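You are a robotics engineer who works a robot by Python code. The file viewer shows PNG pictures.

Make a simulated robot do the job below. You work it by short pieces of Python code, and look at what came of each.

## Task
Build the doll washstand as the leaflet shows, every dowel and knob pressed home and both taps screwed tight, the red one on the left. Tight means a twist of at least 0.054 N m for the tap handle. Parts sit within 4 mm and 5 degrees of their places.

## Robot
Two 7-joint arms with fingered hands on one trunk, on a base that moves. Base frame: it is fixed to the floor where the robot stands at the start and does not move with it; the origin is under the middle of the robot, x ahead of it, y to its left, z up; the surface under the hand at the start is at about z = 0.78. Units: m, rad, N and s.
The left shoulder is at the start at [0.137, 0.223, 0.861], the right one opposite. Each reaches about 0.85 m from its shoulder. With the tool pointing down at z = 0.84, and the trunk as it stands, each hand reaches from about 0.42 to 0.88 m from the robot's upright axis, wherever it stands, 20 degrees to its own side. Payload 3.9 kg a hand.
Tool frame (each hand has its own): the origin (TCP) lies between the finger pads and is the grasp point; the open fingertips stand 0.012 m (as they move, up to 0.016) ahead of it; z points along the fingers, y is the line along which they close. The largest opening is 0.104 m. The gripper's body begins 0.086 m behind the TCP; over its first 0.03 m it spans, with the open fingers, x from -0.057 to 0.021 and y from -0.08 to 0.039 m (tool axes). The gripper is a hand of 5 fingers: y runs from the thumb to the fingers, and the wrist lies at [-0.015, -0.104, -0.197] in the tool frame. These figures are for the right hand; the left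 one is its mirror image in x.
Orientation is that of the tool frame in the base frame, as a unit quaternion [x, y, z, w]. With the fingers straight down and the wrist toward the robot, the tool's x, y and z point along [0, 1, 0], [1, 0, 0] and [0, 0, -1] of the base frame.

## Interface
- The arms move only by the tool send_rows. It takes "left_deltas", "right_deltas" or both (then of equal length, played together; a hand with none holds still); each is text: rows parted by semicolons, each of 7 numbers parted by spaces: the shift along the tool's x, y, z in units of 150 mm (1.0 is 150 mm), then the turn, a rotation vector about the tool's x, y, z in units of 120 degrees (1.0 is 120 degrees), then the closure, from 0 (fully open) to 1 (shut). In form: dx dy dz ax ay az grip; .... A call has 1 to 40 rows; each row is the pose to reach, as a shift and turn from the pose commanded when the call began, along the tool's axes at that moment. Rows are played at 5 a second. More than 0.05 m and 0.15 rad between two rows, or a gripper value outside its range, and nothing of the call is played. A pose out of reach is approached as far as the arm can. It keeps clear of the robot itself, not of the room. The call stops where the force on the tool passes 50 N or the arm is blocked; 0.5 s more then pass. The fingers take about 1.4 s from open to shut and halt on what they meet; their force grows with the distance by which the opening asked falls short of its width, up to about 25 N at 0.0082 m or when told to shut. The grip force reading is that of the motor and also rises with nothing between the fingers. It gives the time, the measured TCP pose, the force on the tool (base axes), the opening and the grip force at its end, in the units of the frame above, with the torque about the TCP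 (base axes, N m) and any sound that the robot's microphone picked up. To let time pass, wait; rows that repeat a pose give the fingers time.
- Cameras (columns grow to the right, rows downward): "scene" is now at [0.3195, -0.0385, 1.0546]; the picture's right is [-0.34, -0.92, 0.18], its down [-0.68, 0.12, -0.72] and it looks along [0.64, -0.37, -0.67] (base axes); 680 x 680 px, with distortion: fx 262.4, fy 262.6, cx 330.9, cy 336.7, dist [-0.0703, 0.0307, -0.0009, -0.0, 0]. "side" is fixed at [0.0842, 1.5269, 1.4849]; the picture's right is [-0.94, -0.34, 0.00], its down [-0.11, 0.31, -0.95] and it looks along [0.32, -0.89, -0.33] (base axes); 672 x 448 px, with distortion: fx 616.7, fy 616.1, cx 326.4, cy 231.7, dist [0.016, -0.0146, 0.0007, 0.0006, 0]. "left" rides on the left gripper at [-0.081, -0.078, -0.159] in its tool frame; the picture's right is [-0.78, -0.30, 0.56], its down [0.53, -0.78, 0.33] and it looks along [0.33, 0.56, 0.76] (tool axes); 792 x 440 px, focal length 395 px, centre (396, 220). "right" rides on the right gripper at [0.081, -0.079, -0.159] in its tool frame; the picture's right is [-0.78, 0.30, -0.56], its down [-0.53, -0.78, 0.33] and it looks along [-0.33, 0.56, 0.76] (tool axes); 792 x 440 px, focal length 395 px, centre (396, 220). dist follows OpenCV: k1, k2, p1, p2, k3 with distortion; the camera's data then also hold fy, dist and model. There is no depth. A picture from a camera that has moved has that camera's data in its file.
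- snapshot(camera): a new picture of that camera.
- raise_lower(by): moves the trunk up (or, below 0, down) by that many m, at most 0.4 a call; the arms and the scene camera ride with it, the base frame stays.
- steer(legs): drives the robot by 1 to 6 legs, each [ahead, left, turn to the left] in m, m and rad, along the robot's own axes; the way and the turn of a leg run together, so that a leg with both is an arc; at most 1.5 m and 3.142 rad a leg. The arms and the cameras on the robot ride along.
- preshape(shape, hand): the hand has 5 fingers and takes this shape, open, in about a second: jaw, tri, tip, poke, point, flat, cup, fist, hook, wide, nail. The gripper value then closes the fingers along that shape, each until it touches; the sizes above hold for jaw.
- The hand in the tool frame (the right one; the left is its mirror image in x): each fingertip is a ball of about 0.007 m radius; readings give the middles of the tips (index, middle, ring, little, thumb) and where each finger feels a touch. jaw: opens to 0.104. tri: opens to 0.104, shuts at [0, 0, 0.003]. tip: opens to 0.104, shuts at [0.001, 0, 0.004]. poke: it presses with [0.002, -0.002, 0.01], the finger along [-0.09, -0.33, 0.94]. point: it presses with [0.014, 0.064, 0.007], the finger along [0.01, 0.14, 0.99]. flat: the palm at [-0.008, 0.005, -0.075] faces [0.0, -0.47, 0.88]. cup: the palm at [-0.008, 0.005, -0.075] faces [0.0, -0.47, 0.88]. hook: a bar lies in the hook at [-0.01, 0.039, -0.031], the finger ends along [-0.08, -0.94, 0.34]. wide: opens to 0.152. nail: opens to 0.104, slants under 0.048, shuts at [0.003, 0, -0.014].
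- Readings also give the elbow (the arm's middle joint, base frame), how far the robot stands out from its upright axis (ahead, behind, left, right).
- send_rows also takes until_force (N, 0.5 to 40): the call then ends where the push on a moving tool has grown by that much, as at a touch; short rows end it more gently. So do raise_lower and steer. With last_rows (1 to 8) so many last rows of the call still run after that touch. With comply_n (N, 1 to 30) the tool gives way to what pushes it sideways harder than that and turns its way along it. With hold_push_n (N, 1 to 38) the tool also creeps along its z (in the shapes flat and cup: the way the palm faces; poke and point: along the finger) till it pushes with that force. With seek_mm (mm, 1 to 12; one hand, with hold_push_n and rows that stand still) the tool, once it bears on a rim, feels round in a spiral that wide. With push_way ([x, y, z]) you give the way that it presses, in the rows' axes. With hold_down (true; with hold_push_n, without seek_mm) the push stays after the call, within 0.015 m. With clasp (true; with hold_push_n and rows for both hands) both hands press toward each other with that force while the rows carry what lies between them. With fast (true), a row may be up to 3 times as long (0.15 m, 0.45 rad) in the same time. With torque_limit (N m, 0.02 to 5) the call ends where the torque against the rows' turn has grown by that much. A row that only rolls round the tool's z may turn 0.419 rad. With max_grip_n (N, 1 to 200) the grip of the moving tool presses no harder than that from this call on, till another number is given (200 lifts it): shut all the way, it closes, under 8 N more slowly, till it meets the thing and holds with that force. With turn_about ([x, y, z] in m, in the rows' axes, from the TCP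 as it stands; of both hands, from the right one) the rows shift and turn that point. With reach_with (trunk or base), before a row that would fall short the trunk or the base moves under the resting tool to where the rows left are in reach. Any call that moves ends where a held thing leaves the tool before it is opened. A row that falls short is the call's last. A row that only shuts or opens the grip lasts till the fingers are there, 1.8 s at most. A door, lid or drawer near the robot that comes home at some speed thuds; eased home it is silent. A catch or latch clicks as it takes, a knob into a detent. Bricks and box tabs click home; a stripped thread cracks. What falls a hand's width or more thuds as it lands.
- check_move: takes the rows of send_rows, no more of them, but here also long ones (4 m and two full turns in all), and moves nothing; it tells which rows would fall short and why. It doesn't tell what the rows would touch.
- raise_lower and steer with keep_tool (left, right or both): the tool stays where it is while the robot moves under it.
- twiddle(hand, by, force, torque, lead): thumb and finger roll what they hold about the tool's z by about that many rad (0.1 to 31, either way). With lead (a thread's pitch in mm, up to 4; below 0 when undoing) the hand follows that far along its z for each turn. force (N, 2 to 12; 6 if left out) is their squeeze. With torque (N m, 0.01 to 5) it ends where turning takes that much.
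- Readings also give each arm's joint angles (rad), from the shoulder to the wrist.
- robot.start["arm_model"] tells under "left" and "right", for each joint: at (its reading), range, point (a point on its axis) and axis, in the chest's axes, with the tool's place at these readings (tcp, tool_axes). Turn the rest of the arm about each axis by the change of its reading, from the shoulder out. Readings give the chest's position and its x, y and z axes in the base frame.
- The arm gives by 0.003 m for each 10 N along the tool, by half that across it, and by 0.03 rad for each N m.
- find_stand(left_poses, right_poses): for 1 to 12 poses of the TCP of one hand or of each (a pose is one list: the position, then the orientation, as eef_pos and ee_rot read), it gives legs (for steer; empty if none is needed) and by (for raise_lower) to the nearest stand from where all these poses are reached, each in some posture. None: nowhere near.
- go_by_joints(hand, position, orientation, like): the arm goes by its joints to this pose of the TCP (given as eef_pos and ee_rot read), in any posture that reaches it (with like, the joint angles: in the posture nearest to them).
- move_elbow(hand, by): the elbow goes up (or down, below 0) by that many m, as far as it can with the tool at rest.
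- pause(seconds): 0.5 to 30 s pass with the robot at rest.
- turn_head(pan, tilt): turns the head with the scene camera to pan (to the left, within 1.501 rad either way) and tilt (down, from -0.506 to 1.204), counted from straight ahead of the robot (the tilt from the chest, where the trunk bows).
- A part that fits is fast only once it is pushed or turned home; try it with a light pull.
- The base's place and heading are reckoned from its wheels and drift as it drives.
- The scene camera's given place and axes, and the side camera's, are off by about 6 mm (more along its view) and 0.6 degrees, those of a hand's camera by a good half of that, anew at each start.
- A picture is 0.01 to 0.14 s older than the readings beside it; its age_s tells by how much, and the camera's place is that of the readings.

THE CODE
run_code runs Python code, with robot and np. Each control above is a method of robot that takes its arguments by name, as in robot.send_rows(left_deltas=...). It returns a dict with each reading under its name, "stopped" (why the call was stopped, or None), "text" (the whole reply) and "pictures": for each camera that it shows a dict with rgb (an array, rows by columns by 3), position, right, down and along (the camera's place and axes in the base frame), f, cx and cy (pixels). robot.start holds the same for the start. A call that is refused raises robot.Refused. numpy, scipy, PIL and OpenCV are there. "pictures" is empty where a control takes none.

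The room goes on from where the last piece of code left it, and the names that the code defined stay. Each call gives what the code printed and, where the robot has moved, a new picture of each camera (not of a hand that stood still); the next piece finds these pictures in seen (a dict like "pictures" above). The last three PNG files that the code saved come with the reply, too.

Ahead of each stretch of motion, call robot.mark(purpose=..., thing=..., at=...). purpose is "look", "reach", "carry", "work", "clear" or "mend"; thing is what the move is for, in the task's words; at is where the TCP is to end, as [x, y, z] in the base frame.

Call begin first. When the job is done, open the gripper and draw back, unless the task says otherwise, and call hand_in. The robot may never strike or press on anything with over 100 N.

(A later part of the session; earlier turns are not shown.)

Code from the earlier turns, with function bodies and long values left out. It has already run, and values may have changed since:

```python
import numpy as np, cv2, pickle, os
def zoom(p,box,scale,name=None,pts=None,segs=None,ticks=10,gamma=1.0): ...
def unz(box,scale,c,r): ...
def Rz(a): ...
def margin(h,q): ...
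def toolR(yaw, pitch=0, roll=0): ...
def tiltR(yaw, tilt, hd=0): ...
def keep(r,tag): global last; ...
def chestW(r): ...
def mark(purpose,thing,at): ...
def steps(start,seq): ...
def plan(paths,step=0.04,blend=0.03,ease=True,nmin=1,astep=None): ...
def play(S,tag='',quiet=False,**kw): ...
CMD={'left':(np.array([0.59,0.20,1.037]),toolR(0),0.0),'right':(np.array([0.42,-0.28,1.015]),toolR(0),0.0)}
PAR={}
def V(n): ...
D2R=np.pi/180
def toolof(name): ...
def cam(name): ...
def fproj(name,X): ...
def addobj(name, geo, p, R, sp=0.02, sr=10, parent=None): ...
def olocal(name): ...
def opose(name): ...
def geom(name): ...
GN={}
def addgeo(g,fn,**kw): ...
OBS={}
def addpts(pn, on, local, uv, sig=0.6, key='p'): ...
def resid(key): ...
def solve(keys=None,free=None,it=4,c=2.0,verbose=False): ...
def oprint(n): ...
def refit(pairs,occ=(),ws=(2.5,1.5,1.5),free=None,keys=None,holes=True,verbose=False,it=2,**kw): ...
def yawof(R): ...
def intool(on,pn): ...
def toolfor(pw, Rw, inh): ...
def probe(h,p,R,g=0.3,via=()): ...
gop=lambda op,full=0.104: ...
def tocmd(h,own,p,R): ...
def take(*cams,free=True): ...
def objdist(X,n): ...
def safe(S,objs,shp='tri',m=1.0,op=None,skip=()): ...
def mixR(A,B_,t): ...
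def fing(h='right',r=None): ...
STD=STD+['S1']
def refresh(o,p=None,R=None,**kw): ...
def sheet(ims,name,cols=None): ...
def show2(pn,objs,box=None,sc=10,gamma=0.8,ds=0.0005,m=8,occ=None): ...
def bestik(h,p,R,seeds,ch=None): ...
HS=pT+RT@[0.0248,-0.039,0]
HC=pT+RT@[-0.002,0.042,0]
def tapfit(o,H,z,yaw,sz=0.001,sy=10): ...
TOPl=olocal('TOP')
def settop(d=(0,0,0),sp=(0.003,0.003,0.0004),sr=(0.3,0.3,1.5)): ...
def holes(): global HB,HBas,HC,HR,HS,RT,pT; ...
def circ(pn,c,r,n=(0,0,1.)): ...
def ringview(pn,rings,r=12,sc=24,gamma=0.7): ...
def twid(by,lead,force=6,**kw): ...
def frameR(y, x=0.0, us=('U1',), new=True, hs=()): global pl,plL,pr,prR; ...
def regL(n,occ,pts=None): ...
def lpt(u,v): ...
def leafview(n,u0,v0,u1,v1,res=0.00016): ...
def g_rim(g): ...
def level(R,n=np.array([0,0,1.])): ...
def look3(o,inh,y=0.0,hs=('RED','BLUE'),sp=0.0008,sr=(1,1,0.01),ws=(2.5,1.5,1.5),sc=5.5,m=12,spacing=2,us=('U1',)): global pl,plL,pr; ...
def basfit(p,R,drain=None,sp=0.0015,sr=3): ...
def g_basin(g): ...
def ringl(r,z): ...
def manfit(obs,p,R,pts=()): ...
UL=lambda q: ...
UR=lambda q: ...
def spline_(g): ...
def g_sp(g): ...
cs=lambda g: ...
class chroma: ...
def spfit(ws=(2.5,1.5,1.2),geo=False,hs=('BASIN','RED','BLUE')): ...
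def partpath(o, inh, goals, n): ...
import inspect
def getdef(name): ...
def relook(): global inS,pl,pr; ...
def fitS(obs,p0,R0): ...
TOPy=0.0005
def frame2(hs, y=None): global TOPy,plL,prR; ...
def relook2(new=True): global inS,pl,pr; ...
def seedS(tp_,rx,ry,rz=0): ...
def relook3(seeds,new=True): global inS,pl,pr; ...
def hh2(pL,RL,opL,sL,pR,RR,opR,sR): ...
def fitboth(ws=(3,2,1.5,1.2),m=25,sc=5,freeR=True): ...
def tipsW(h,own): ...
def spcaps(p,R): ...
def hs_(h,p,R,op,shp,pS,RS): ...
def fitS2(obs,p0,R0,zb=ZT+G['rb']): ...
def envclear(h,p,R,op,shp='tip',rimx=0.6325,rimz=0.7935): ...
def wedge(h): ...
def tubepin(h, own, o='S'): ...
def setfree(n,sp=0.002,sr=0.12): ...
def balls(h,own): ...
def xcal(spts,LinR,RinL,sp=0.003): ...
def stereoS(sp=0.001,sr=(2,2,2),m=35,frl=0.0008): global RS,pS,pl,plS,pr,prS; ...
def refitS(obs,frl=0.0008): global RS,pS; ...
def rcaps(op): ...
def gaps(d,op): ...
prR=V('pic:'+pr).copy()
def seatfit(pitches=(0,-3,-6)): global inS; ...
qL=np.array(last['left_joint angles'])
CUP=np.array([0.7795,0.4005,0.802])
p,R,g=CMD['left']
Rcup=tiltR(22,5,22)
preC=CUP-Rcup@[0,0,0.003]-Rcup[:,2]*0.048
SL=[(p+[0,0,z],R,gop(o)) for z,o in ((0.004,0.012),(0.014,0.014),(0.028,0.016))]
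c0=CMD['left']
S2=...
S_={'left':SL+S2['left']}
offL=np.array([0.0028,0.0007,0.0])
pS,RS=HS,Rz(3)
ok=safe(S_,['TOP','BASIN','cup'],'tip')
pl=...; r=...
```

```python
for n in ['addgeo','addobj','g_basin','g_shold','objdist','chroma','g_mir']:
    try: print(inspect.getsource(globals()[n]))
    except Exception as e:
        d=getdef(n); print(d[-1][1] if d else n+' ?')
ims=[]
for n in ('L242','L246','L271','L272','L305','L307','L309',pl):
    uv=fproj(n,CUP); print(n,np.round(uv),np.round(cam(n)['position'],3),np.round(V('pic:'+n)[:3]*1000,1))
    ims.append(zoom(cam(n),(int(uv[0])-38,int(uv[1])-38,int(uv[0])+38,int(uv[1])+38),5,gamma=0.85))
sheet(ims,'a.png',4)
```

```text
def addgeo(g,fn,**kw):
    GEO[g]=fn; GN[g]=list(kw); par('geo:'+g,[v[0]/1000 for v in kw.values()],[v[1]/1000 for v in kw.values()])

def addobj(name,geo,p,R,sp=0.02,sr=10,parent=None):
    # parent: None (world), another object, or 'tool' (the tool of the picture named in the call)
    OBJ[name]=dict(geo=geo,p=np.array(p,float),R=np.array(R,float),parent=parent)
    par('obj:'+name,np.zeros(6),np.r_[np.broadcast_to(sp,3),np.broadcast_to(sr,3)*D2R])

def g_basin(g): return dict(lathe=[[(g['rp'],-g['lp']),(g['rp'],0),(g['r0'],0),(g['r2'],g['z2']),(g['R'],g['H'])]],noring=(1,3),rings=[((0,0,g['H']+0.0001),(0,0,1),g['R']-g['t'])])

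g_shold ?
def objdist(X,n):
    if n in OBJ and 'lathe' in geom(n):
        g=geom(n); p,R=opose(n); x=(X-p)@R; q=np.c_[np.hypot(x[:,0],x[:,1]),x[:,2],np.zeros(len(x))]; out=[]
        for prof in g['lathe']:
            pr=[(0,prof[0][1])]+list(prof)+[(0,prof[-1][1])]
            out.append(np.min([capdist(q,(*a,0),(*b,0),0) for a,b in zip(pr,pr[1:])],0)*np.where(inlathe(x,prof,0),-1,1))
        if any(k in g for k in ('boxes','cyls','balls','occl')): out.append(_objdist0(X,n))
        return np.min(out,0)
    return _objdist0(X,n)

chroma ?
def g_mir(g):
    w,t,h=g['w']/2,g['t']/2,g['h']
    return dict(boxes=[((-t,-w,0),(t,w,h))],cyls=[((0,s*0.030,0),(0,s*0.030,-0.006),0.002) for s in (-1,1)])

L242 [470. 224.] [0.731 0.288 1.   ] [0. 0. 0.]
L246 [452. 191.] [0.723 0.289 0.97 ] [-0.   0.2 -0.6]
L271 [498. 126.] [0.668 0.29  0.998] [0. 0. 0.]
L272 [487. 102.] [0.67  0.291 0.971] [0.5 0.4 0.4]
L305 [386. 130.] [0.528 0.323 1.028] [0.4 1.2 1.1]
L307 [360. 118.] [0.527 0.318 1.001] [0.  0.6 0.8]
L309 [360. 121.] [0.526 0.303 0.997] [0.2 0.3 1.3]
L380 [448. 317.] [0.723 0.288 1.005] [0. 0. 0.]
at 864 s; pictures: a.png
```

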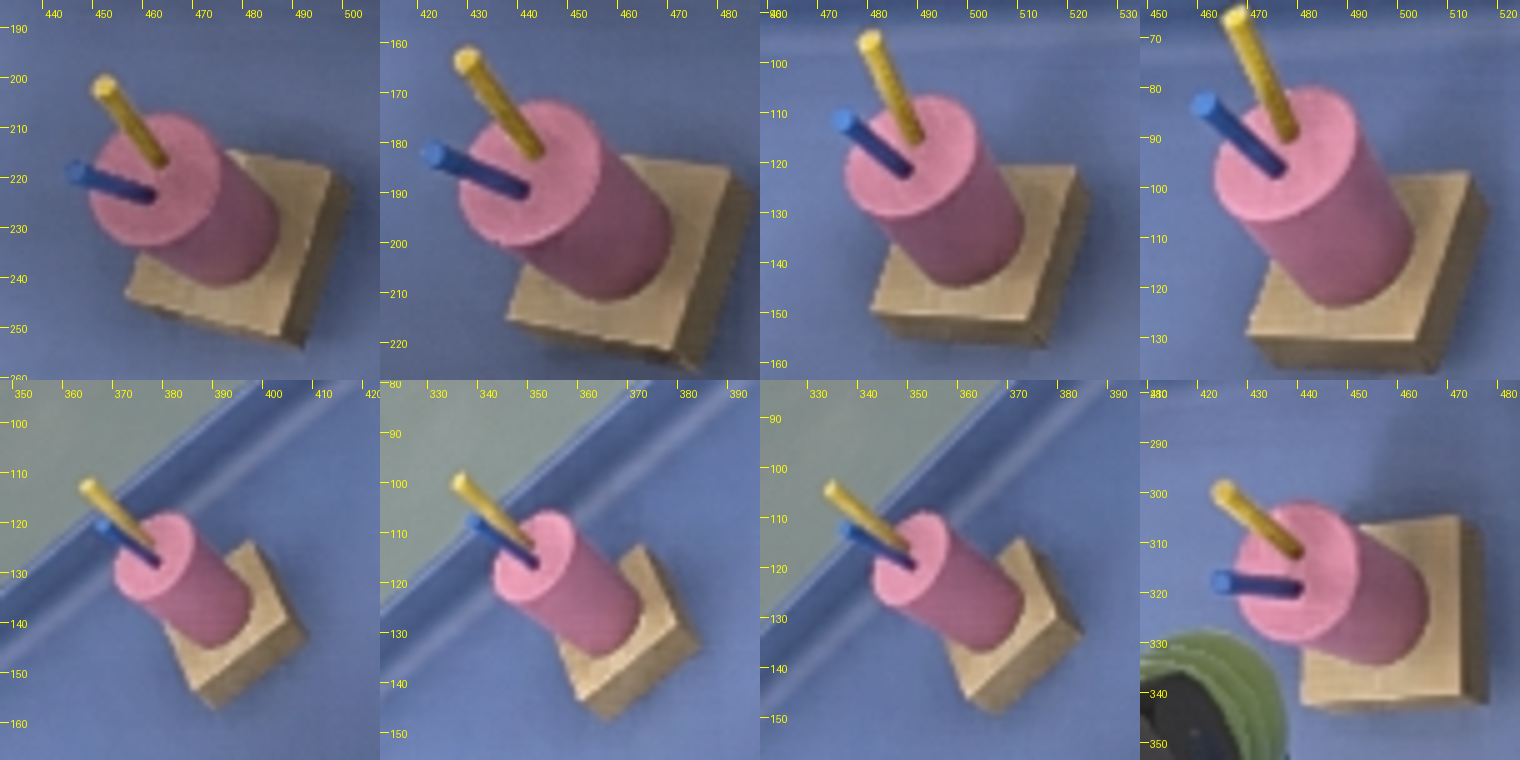

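```python
pS,RS=opose('S'); pT,RT=opose('TOP'); addobj('SPOUT','sp',RT.T@(HS-pT),RT.T@Rz(2.8),sp=0.0002,sr=0.5,parent='TOP')
def g_cup(g):
    return dict(lathe=[[(g['rp'],-g['lp']),(g['rp'],0),(g['r'],0),(g['r'],g['h'])]],noring=(1,),cyls=[((s*g['a'],0,g['h']),(s*g['b'],0,g['h']+g['hb']),g['rb']) for s in (1,-1)])
addgeo('cupg',g_cup,rp=(5.0,0.0001),lp=(7.0,0.0001),r=(7.7,1),h=(20,2),a=(2.2,1),b=(5,1),hb=(15.5,2),rb=(1.2,0.3))
addobj('CUP0','cupg',(0.779,0.4005,0.791),Rz(2),sp=0.004,sr=(1.5,1.5,10))
names=['L242','L246','L271','L272','L305','L307','L309',pl]
T=[[(105,87),(77,173),(155,180)],[(87,60),(53,155),(150,173)],[(109,42),(85,120),(150,155)],[(97,17),(64,106),(145,152)],[(88,107),(102,145),(154,176)],[(79,103),(93,143),(154,176)],[(71,109),(87,149),(150,178)],[(84,112),(80,202),(157,190)]]
def cuppts(g): return np.array([(g['b'],0,g['h']+g['hb']),(-g['b'],0,g['h']+g['hb']),(0,0,g['h'])])
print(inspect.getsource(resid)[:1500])
for n,t in zip(names,T):
    uv=fproj(n,CUP); box=(int(uv[0])-38,int(uv[1])-38)
    addpts(n,'CUP0',cuppts,[unz(box,5,*q) for q in t],sig=0.5)
```

```text
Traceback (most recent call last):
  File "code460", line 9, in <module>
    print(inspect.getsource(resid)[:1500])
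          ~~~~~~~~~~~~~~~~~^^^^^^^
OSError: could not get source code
at 864 s; pictures: none, as the robot has not moved
```

```python
print(getdef('resid')[-1][1][:1500])
for n,t in zip(names,T):
    uv=fproj(n,CUP); box=(int(uv[0])-38,int(uv[1])-38)
    addpts(n,'CUP0',cuppts,[unz(box,5,*q) for q in t],sig=0.5)
for n in names[:-1]: setfree(n,0.0012,0.1)
ks=[(n,'CUP0','p') for n in names]; fr=['obj:CUP0','geo:cupg']+['pic:'+n for n in names[:-1]]
solve(ks,fr,verbose=True); oprint('CUP0')
refit([(n,'CUP0') for n in names],occ=['CUP0'],ws=(3,2,1.5,1.2),free=fr,spacing=1.5,verbose=False)
oprint('CUP0'); print({k:round(float(v)*1000,2) for k,v in zip(GN['cupg'],V('geo:cupg'))}); print([np.round(V('pic:'+n)[:3]*1000,1).tolist() for n in names])
sheet([show2(n,['CUP0'],m=8,sc=6,occ=['CUP0']) for n in ('L246','L272','L307',pl)],'a.png')
```

```text
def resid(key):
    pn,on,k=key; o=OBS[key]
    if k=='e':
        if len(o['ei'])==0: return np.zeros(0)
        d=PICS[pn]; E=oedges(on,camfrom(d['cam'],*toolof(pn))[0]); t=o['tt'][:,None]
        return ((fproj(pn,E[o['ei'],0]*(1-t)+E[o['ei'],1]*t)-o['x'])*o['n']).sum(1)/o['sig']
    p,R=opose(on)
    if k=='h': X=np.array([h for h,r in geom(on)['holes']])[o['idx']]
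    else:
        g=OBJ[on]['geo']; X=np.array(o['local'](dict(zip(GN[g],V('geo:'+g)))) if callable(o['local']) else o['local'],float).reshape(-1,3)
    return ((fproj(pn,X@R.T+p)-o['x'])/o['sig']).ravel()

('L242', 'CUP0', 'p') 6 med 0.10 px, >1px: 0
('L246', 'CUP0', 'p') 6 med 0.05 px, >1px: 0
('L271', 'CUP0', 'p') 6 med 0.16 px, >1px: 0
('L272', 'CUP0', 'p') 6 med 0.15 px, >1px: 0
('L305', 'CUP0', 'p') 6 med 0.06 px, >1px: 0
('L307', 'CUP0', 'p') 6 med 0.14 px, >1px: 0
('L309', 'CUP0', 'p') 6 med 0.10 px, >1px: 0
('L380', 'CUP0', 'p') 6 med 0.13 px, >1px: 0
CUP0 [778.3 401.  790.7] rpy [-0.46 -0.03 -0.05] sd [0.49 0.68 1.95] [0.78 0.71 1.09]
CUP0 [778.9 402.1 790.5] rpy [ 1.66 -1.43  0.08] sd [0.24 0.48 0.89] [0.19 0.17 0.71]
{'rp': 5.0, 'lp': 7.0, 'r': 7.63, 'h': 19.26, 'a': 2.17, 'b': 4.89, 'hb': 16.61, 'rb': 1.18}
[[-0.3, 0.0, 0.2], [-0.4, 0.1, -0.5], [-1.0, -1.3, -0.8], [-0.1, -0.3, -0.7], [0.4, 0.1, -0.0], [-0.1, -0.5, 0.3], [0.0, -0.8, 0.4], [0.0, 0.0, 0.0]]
at 864 s; pictures: a.png
```

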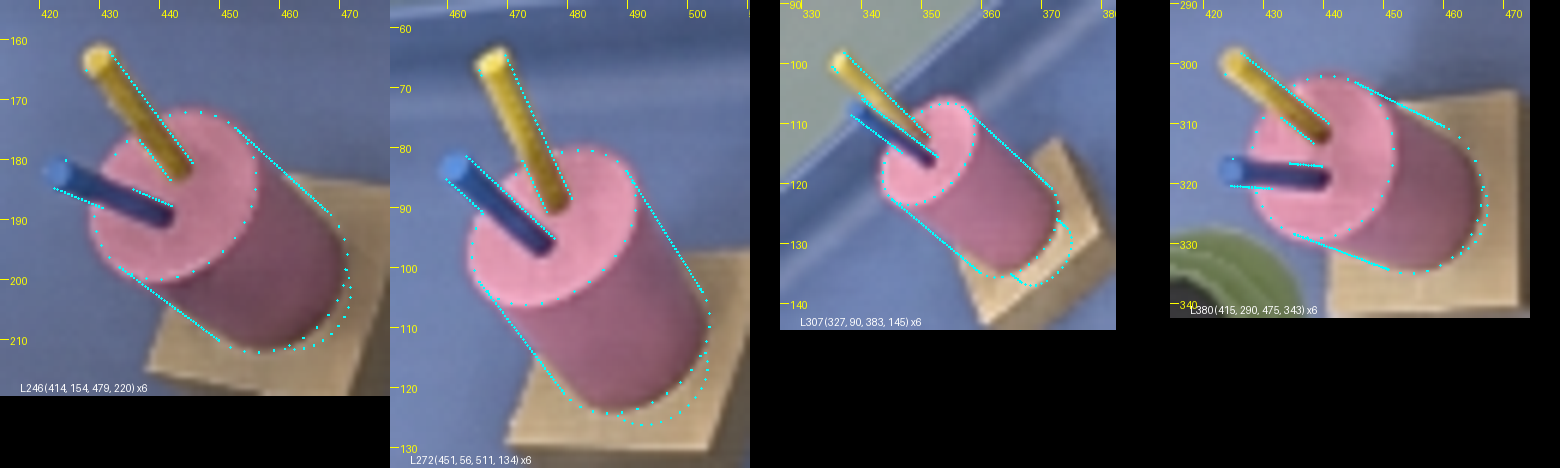

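```python
def g_cup(g):
    prof=([(g['rp'],-g['lp']),(g['rp'],0)] if g['lp']>0.001 else [])+[(g['r0'],0),(g['r'],g['h'])]
    return dict(lathe=[prof],noring=(1,) if g['lp']>0.001 else (),cyls=[((s*g['a'],0,g['h']),(s*g['b'],0,g['h']+g['hb']),g['rb']) for s in (1,-1)])
addgeo('cupg',g_cup,rp=(5.0,0.0001),lp=(0.0,0.0001),r0=(7.4,1),r=(7.7,1),h=(19.3,2),a=(2.2,1),b=(4.9,1),hb=(16.5,2),rb=(1.2,0.3))
for k in [k for k in OBS if k[1]=='CUP0' and k[2]=='e']: OBS.pop(k)
addobj('CUP0','cupg',(0.7785,0.401,0.7907),Rz(0),sp=0.004,sr=(0.5,0.5,10))
solve(ks,fr); refit([(n,'CUP0') for n in names],occ=['CUP0'],ws=(2.5,1.5,1.2),free=fr,spacing=1.5,verbose=False)
oprint('CUP0'); GC=dict(zip(GN['cupg'],V('geo:cupg'))); print({k:round(float(v)*1000,2) for k,v in GC.items()}); print([np.round(V('pic:'+n)[:3]*1000,1).tolist() for n in names])
sheet([show2(n,['CUP0'],m=8,sc=6,occ=['CUP0']) for n in ('L246','L272','L307',pl)],'a.png')
print([ (h,r_) for h,r_ in geom('TOP')['holes']])
```

```text
CUP0 [778.3 401.3 790.4] rpy [ 0.17 -0.23  0.95] sd [0.25 0.49 0.92] [0.18 0.17 0.7 ]
{'rp': 5.0, 'lp': 0.0, 'r0': 6.88, 'r': 7.86, 'h': 19.9, 'a': 2.2, 'b': 4.92, 'hb': 16.02, 'rb': 1.18}
[[-0.3, 0.1, 0.1], [-0.3, 0.3, -0.6], [-0.9, -1.2, -0.9], [-0.2, -0.5, -0.3], [0.3, -0.0, 0.2], [0.0, -0.6, 0.5], [0.3, -0.9, 0.5], [0.0, 0.0, 0.0]]
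[((-0.025, 0.078, 0), 0.0028), ((0.025, 0.078, 0), 0.0028), ((-0.025, 0.0, 0), 0.0028), ((0.025, 0.0, 0), 0.0028), ((-0.025, -0.078, 0), 0.0028), ((0.025, -0.078, 0), 0.0028), ((np.float64(-0.0019810543511359527), np.float64(0.04198067644313536), 0), 0.0055), ((np.float64(-0.013192864677604112), np.float64(-0.039029300766131016), 0), 0.006), ((np.float64(0.02796355066878672), np.float64(-0.014071504323201284), 0), 0.0025), ((np.float64(0.024805246367771618), np.float64(-0.039029300766131016), 0), 0.0025), ((np.float64(0.02796355066878672), np.float64(-0.06398709720906075), 0), 0.0025), ((np.float64(0.04403846256245848), np.float64(-0.008926098565007708), 0), 0.0025), ((np.float64(0.04403846256245848), np.float64(-0.06913250296725432), 0), 0.0025)]
at 864 s; pictures: a.png
```

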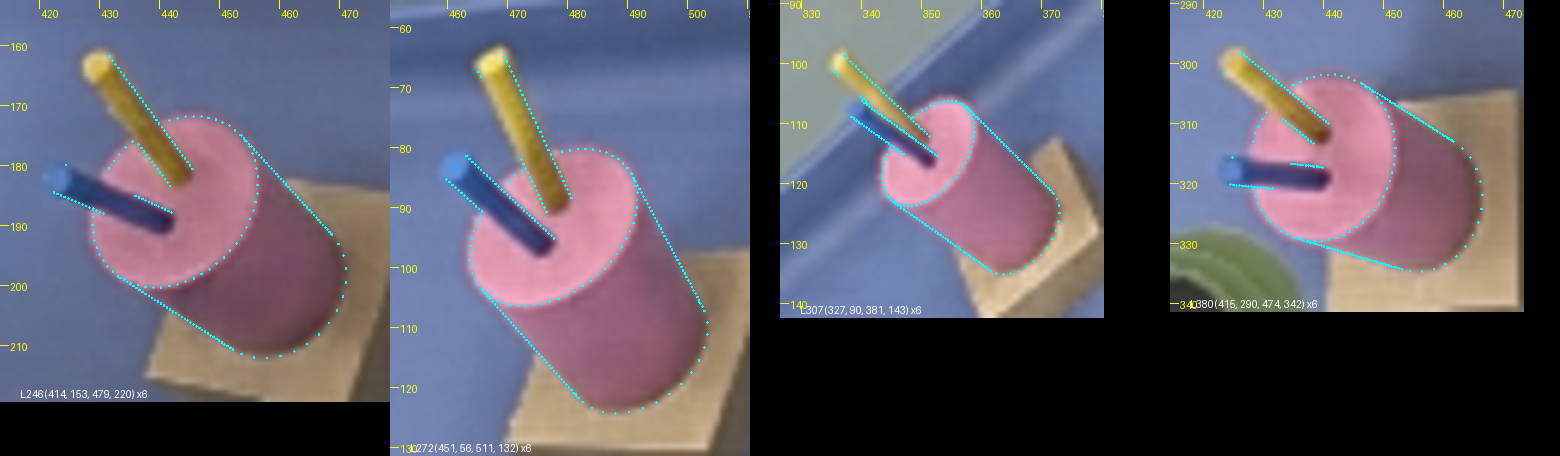

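```python
zoom(cam('R92'),(0,0,792,440),1.8,'a.png',ticks=50); zoom(cam('R62'),(0,0,792,440),1.8,'b.png',ticks=50); zoom(cam('R243'),(0,0,792,440),1.8,'c.png',ticks=50)
```

```text
at 864 s; pictures: a.png, b.png, c.png
```

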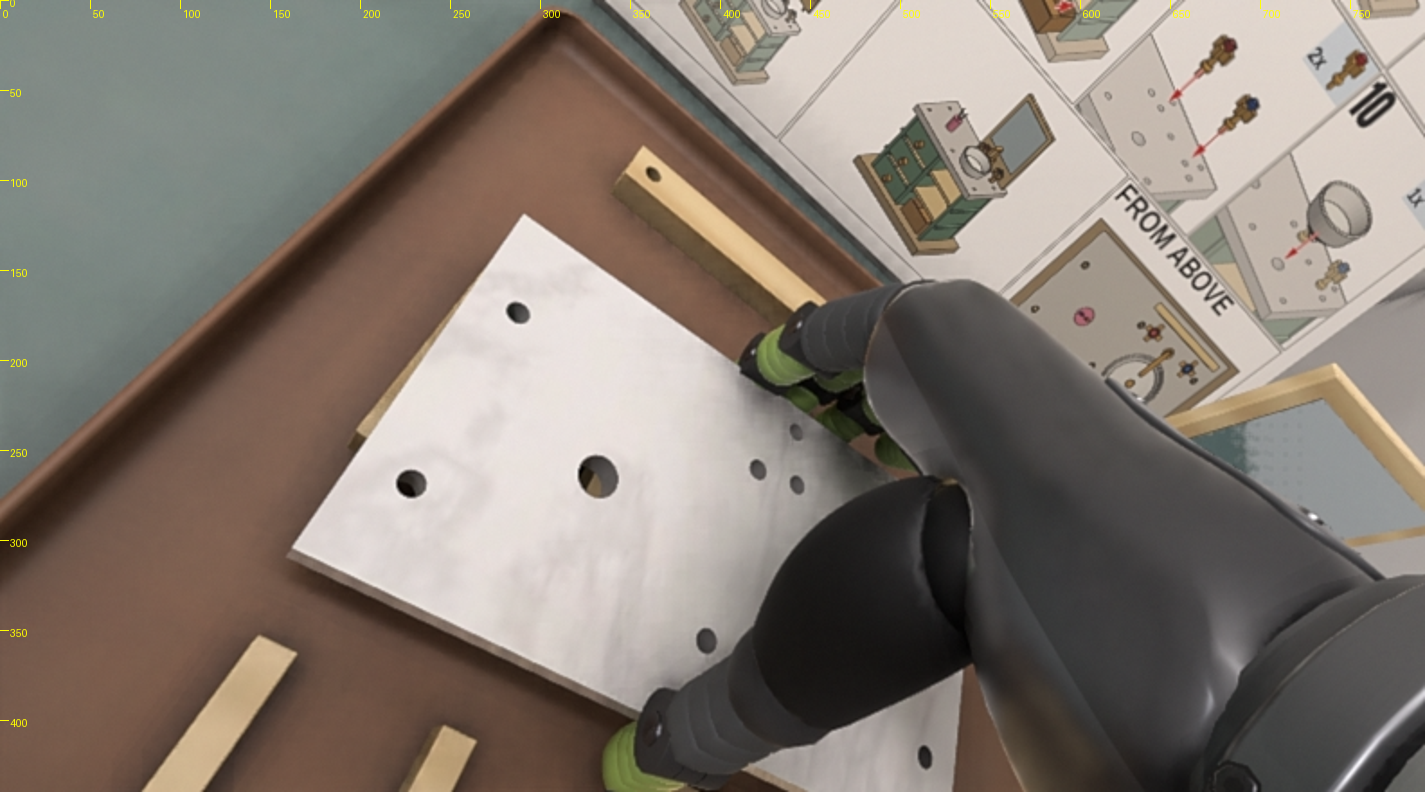

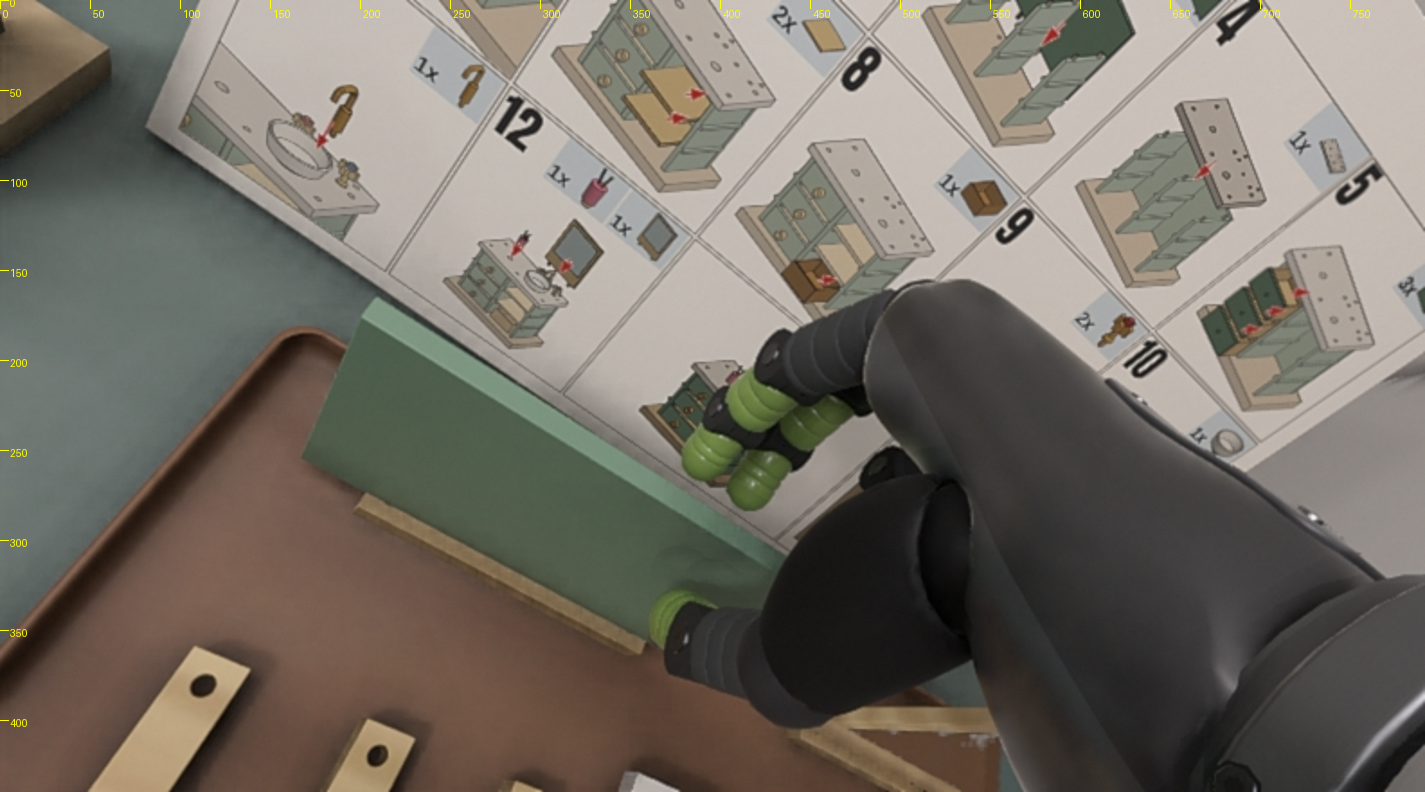

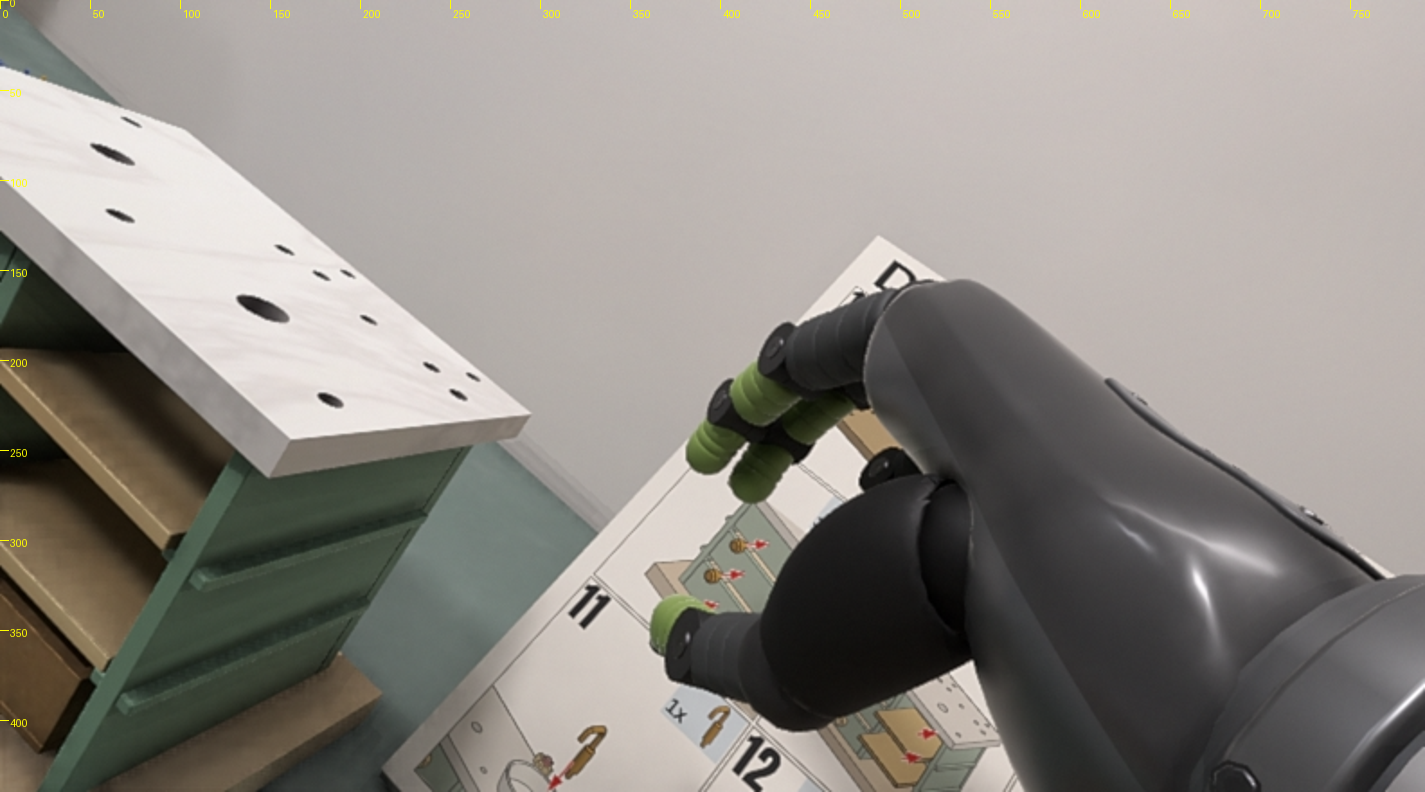

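```python
sheet([zoom(cam('R92'),(575,145,665,225),8,gamma=0.8,ticks=0),zoom(cam('R92'),(505,45,595,125),8,gamma=0.8,ticks=0)],'a.png')
sheet([zoom(cam('R62'),(275,80,365,160),8,gamma=0.8,ticks=0),zoom(cam('R339'),(725,75,792,200),6,gamma=0.8,ticks=0)],'b.png')
```

```text
at 864 s; pictures: a.png, b.png
```

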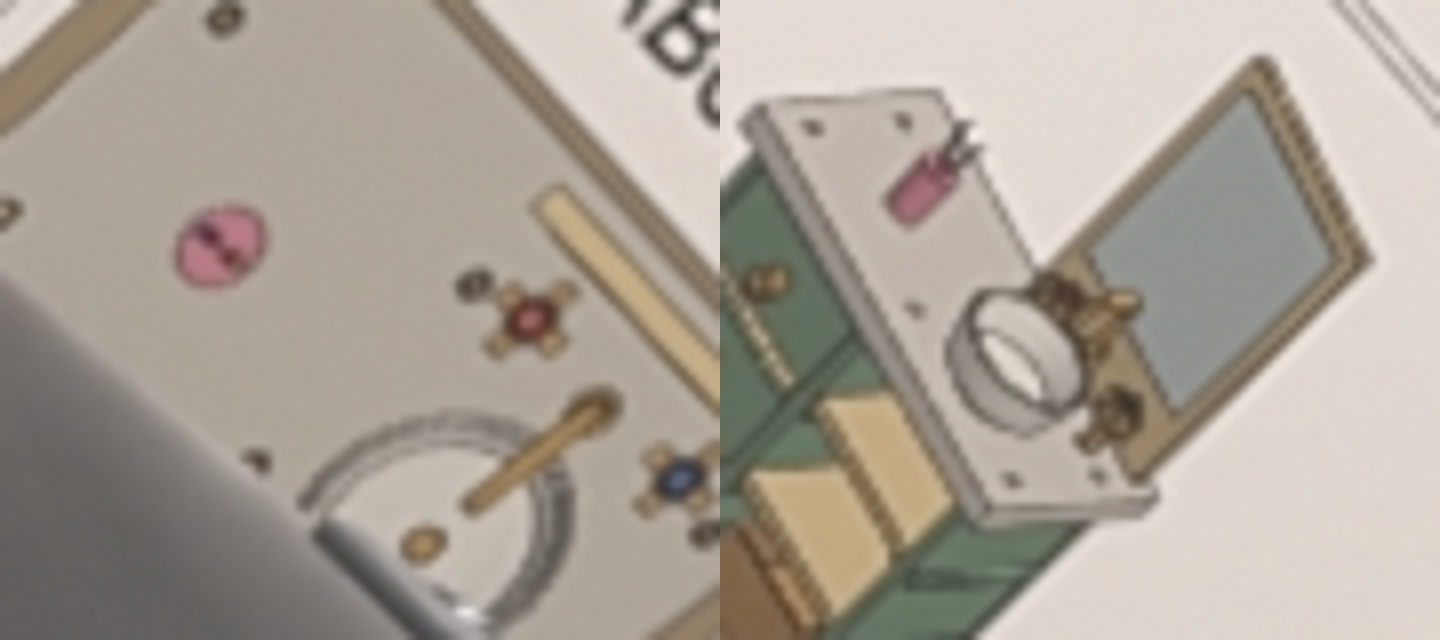

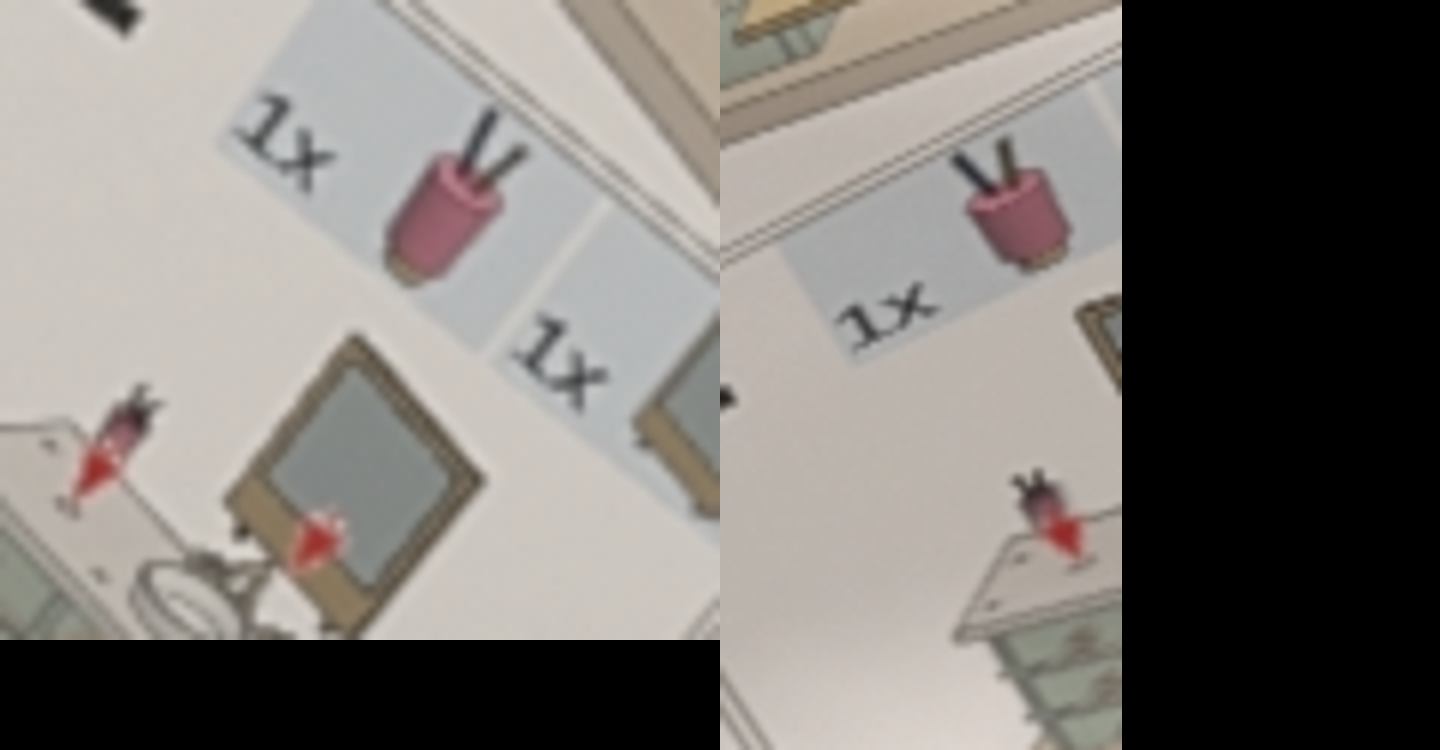

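```python
pC,RC=opose('CUP0'); gC=pC+[0,0,0.012]-Rcup@[-0.0008,0,0.0035]
pc,Rc=tocmd('left',pl,gC,Rcup); p0=CMD['left'][0]
mark('reach','cup',pc)
r=play({'left':[(p0+(pc-p0)*t,Rc,gop(0.027)) for t in (0.15,0.42,0.7,0.9,1)]},'to cup')
plc=pl; pl=take('left'); setfree(pl,0.001,0.1)
for _ in range(1):
    refit([(pl,'CUP0')],occ=['CUP0'],ws=(3,2,1.5,1.2),free=['pic:'+pl],spacing=1.5,verbose=True)
print(V('pic:'+pl)[:3]*1000); tp,tR=toolof(pl); print('cup axis in tool',tR.T@(pC+[0,0,0.012]-tp)*1000,np.array(last['left_fingertips'])[[0,4]]*1000)
show2(pl,['CUP0'],m=40,sc=6,occ=['CUP0']).save('a.png')
```

```text
t=865.3 stopped=None
  left [0.7776 0.4022 0.8071] yaw 21.90 z [ 0.0793  0.0375 -0.9961] F [-0.5  0.4 -0.3] M [0. 0. 0.] open 0.028 gf 0.1 
     q [1.48, 0.527, -1.171, 0.656, 0.833, -0.93, 0.602] elb [0.356 0.377 1.004]
  | left joints allow a turn about the tool's z of: [0.524, -0.524]
  meas-cmd left [ 0.1 -0.3  1.4] [ 0.17  0.   -0.05]
('L382', 'CUP0', 'e') 104 med 0.24 px, >1px: 0
[-0.1952  0.0037  0.0814]
cup axis in tool [-1.1561 -0.169   4.0452] [[ -0.9  20.1   4.5]
 [  0.  -21.1   3.3]]
at 865 s; pictures: scene, left, side, a.png
```

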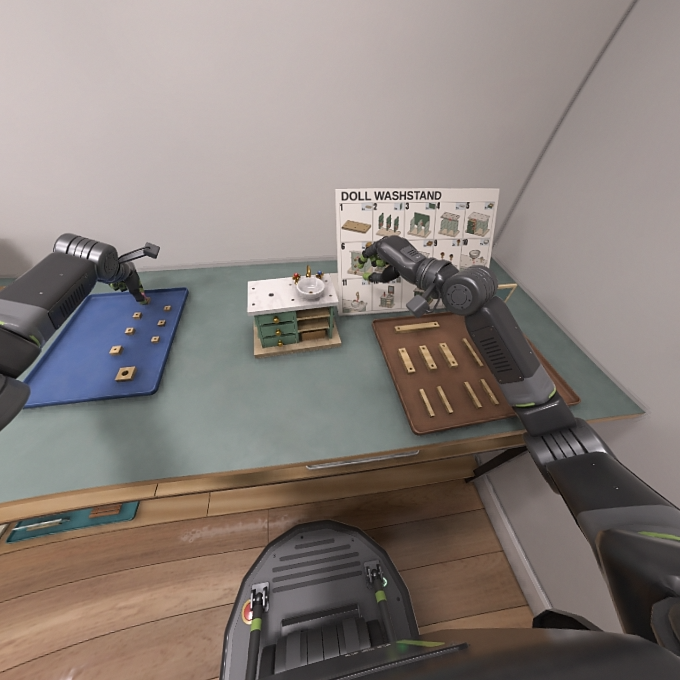

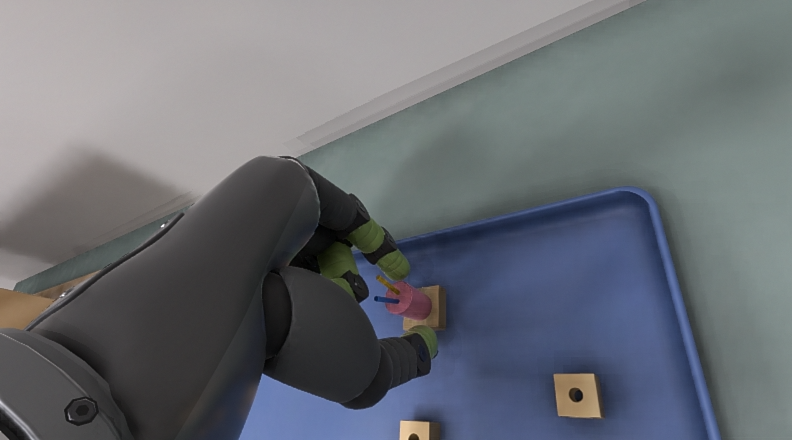

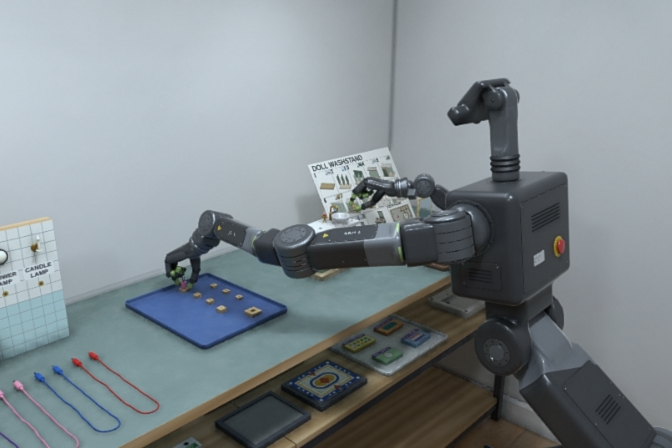

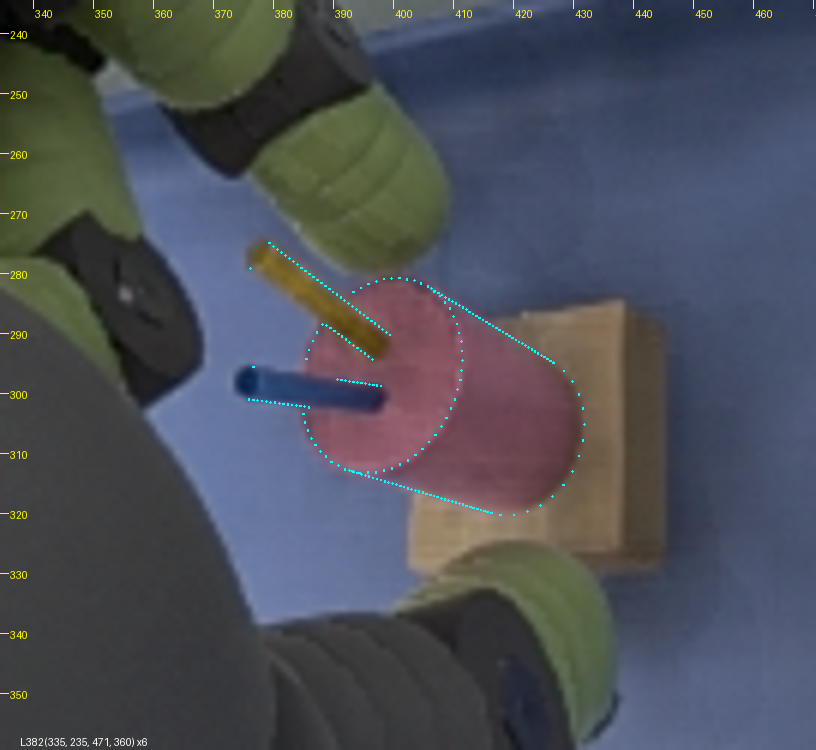

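```python
pc,Rc,_=CMD['left']
r=play({'left':[(pc,Rc,1.0)]},'close cup',max_grip_n=6); fing('left'); wedge('left')
plS=V('pic:'+pl).copy(); pl=take('left'); PAR['pic:'+pl]['v'][:]=plS
addobj('C','cupg',pC,RC,sp=0.0007,sr=(3,3,4))
refit([(pl,'C')],occ=['C'],ws=(3,2,1.5,1.2),free=['obj:C'],spacing=1.5,verbose=True); oprint('C')
show2(pl,['C'],m=40,sc=6,occ=['C']).save('a.png')
```

```text
t=866.8 stopped=None
  left [0.7775 0.4023 0.8071] yaw 21.90 z [ 0.0793  0.0375 -0.9961] F [0.3 0.1 0.3] M [-0.03 -0.    0.01] open 0.0114 gf 6.3 
     q [1.48, 0.527, -1.171, 0.656, 0.833, -0.932, 0.602] elb [0.356 0.377 1.004]
  | left_mean force: [0.21, -0.07, 0.13]
  | left_touch: [[-0.0001, 0.0068, 0.0026], -, -, -, [-0.0016, -0.0081, 0.0028]]
  | right_mean force: [0.26, 0.08, -0.02]
  | left joints allow a turn about the tool's z of: [0.524, -0.524]
  meas-cmd left [-0.  -0.2  1.4] [ 0.17  0.   -0.05]
   i [788.  406.9 804.5] tool [ 0.4 11.2  3.6] touch-mid W [-4.  -2.1  0.6]
   m [766.3 406.6 858. ] tool [  8.5  -4.3 -51.4] touch-mid W None
   t [764.5 397.2 802.8] tool [  0.1 -14.3   3.1] touch-mid W [6.3 0.7 0.8]
mid dist 25.5 chord 15.0 offset of touches from the line (tool) [-1.1  0.  -0.7] angles [13, 16]
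('L383', 'C', 'e') 78 med 0.25 px, >1px: 0
C [778.2 400.8 790.6] rpy [ 2.06 -3.15  2.54] sd [0.24 0.36 0.5 ] [0.5  0.39 2.11]
at 867 s; pictures: scene, left, side, a.png
```

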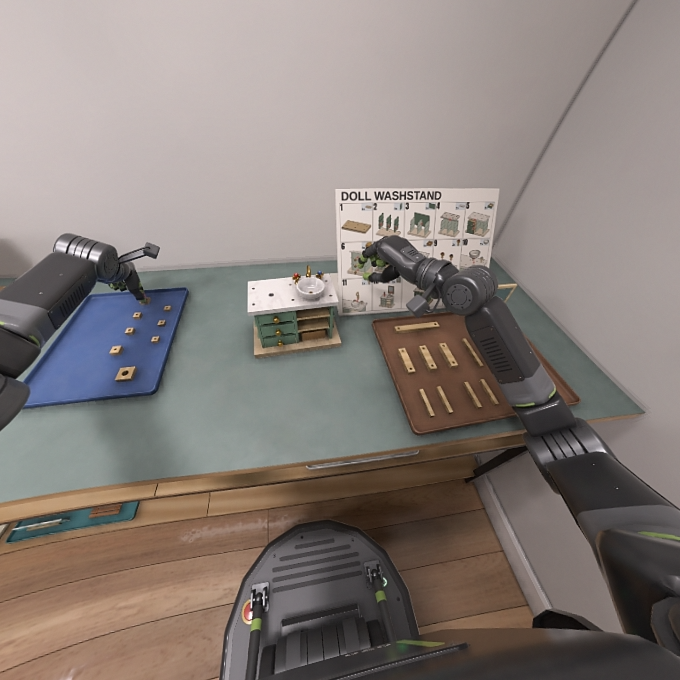

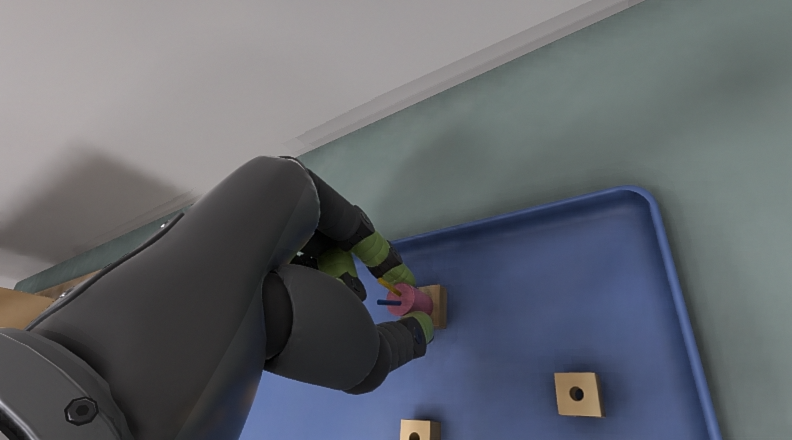

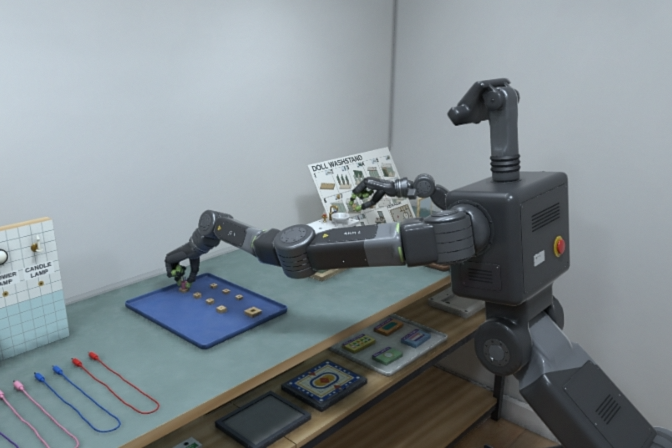

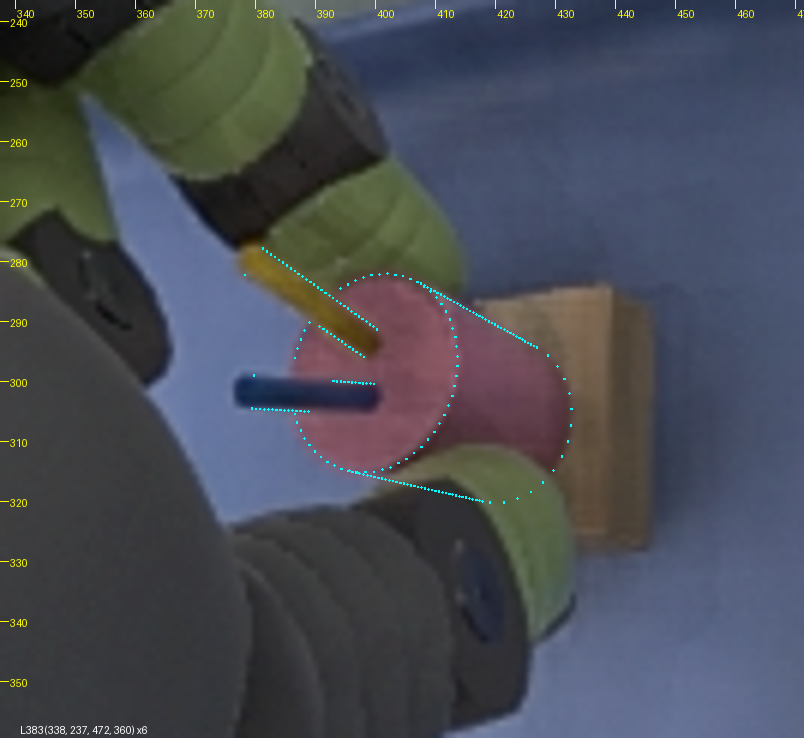

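```python
inC=intool('C',pl); RCg=Rz(-87); offL=np.array([0.0025,0.0006,0.0006])
gp,Rp=toolfor(HC+[0,0,0.007+0.012],RCg,inC); print(gp,yawof(Rp),Rp[:,2])
p,R,g=CMD['left']
SL=[(p+[0,0,z],R,1.0) for z in (0.003,0.010,0.022)]
c0=CMD['left']; CMD['left']=SL[-1]
S2=plan({'left':[(p+[-0.01,-0.015,0.06],R,1.0),(np.array([0.67,0.2,0.975]),mixR(R,Rp,0.6),1.0),(gp-offL+[0,0.02,0.025],Rp,1.0),(gp-offL,Rp,1.0)]},step=0.032,blend=0.03,astep=0.13); CMD['left']=c0
S_={'left':SL+S2['left']}; print(len(S_['left']),steps(c0,S_['left']))
ok=safe(S_,['TOP','BASIN','RED','SPOUT','U3'],'tip',op=0.012)
print(min((round(float(objdist(np.array([s[0]+offL+s[1]@(inC[0]+inC[1]@[0,0,-0.007])]),'TOP')[0])*1000,1),i) for i,s in enumerate(S_['left'])))
if ok:
    mark('carry','cup',gp); r=play(S_,'carry cup'); fing('left'); wedge('left')
    pl,pr=take('left','right'); plL=np.r_[offL,V('pic:L378')[3:]]; PAR['pic:'+pl]['v'][:]=plL
    tp,tR=toolof(pl); addobj('C','cupg',tp+tR@inC[0],tR@inC[1],sp=0.0012,sr=(3,3,4))
    for k in [k for k in OBS if k[1]=='C']: OBS.pop(k)
    HSx=['BASIN','RED','BLUE','SPOUT']
    frame2(HSx+['C'])
    sheet([show2(n,['C'],m=35,sc=6,occ=['C']) for n in (pl,pr)],'a.png')
```

```text
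[0.6095 0.0399 0.9485] 22.38456403476181 [-0.0025 -0.0266 -0.9996]
20 (np.float64(0.03156498318386755), 0.12009462750069086)
left clear [(22.7, 'TOP', 'thumb', 58), (25.4, 'TOP', 'thumb', 57), (28.1, 'TOP', 'thumb', 56)]
left 20 rows; sim err 0.0002 margin 0.59 elbow zmin 1.00 q end [ 1.58  0.39 -1.06  1.3   1.54 -1.34 -0.34] elb [0.38 0.34 1.03]
every row is in reach
(12.0, 19)
t=872.0 stopped=None
  left [0.6071 0.0375 0.9481] yaw -67.72 z [-0.0048 -0.0256 -0.9997] F [-0.1 -0.2  0.3] M [-0.04 -0.05 -0.01] open 0.0109 gf 6.1 
     q [1.58, 0.401, -1.054, 1.316, 1.541, -1.346, -0.328] elb [0.376 0.339 1.031]
  | left_touch: [[-0.0001, 0.0075, 0.003], -, -, -, [-0.0007, -0.0083, 0.003]]
  | left joints allow a turn about the tool's z of: [1.047, -2.967]
  meas-cmd left [ 0.1 -1.8  0.2] [ 0.05  0.13 -0.13]
   i [611.7  27.2 944.7] tool [ 0.4 11.2  3.6] touch-mid W [-1.9  3.2  0.5]
   m [ 614.8   43.6 1006.1] tool [  8.6  -1.5 -58.2] touch-mid W None
   t [601.8  50.7 944.7] tool [  0.1 -14.3   3.1] touch-mid W [ 1.5 -5.9  0.2]
mid dist 25.5 chord 15.8 offset of touches from the line (tool) [-0.7  0.  -0.4] angles [11, 9]
TOP [ -0.35   0.66 120.3 ] [-0.19  0.08 -0.14] R385 [ 1.09  0.05  0.67 -0.17 -0.11 -0.13] [('e', 229, 0.42), ('h', 6, 0.42)]
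L384 [ 2.18  1.46  0.2  -0.11 -0.08 -0.05] [('e', 271, 0.16), ('h', 6, 1.11)]
at 872 s; pictures: scene, left, side, a.png
```

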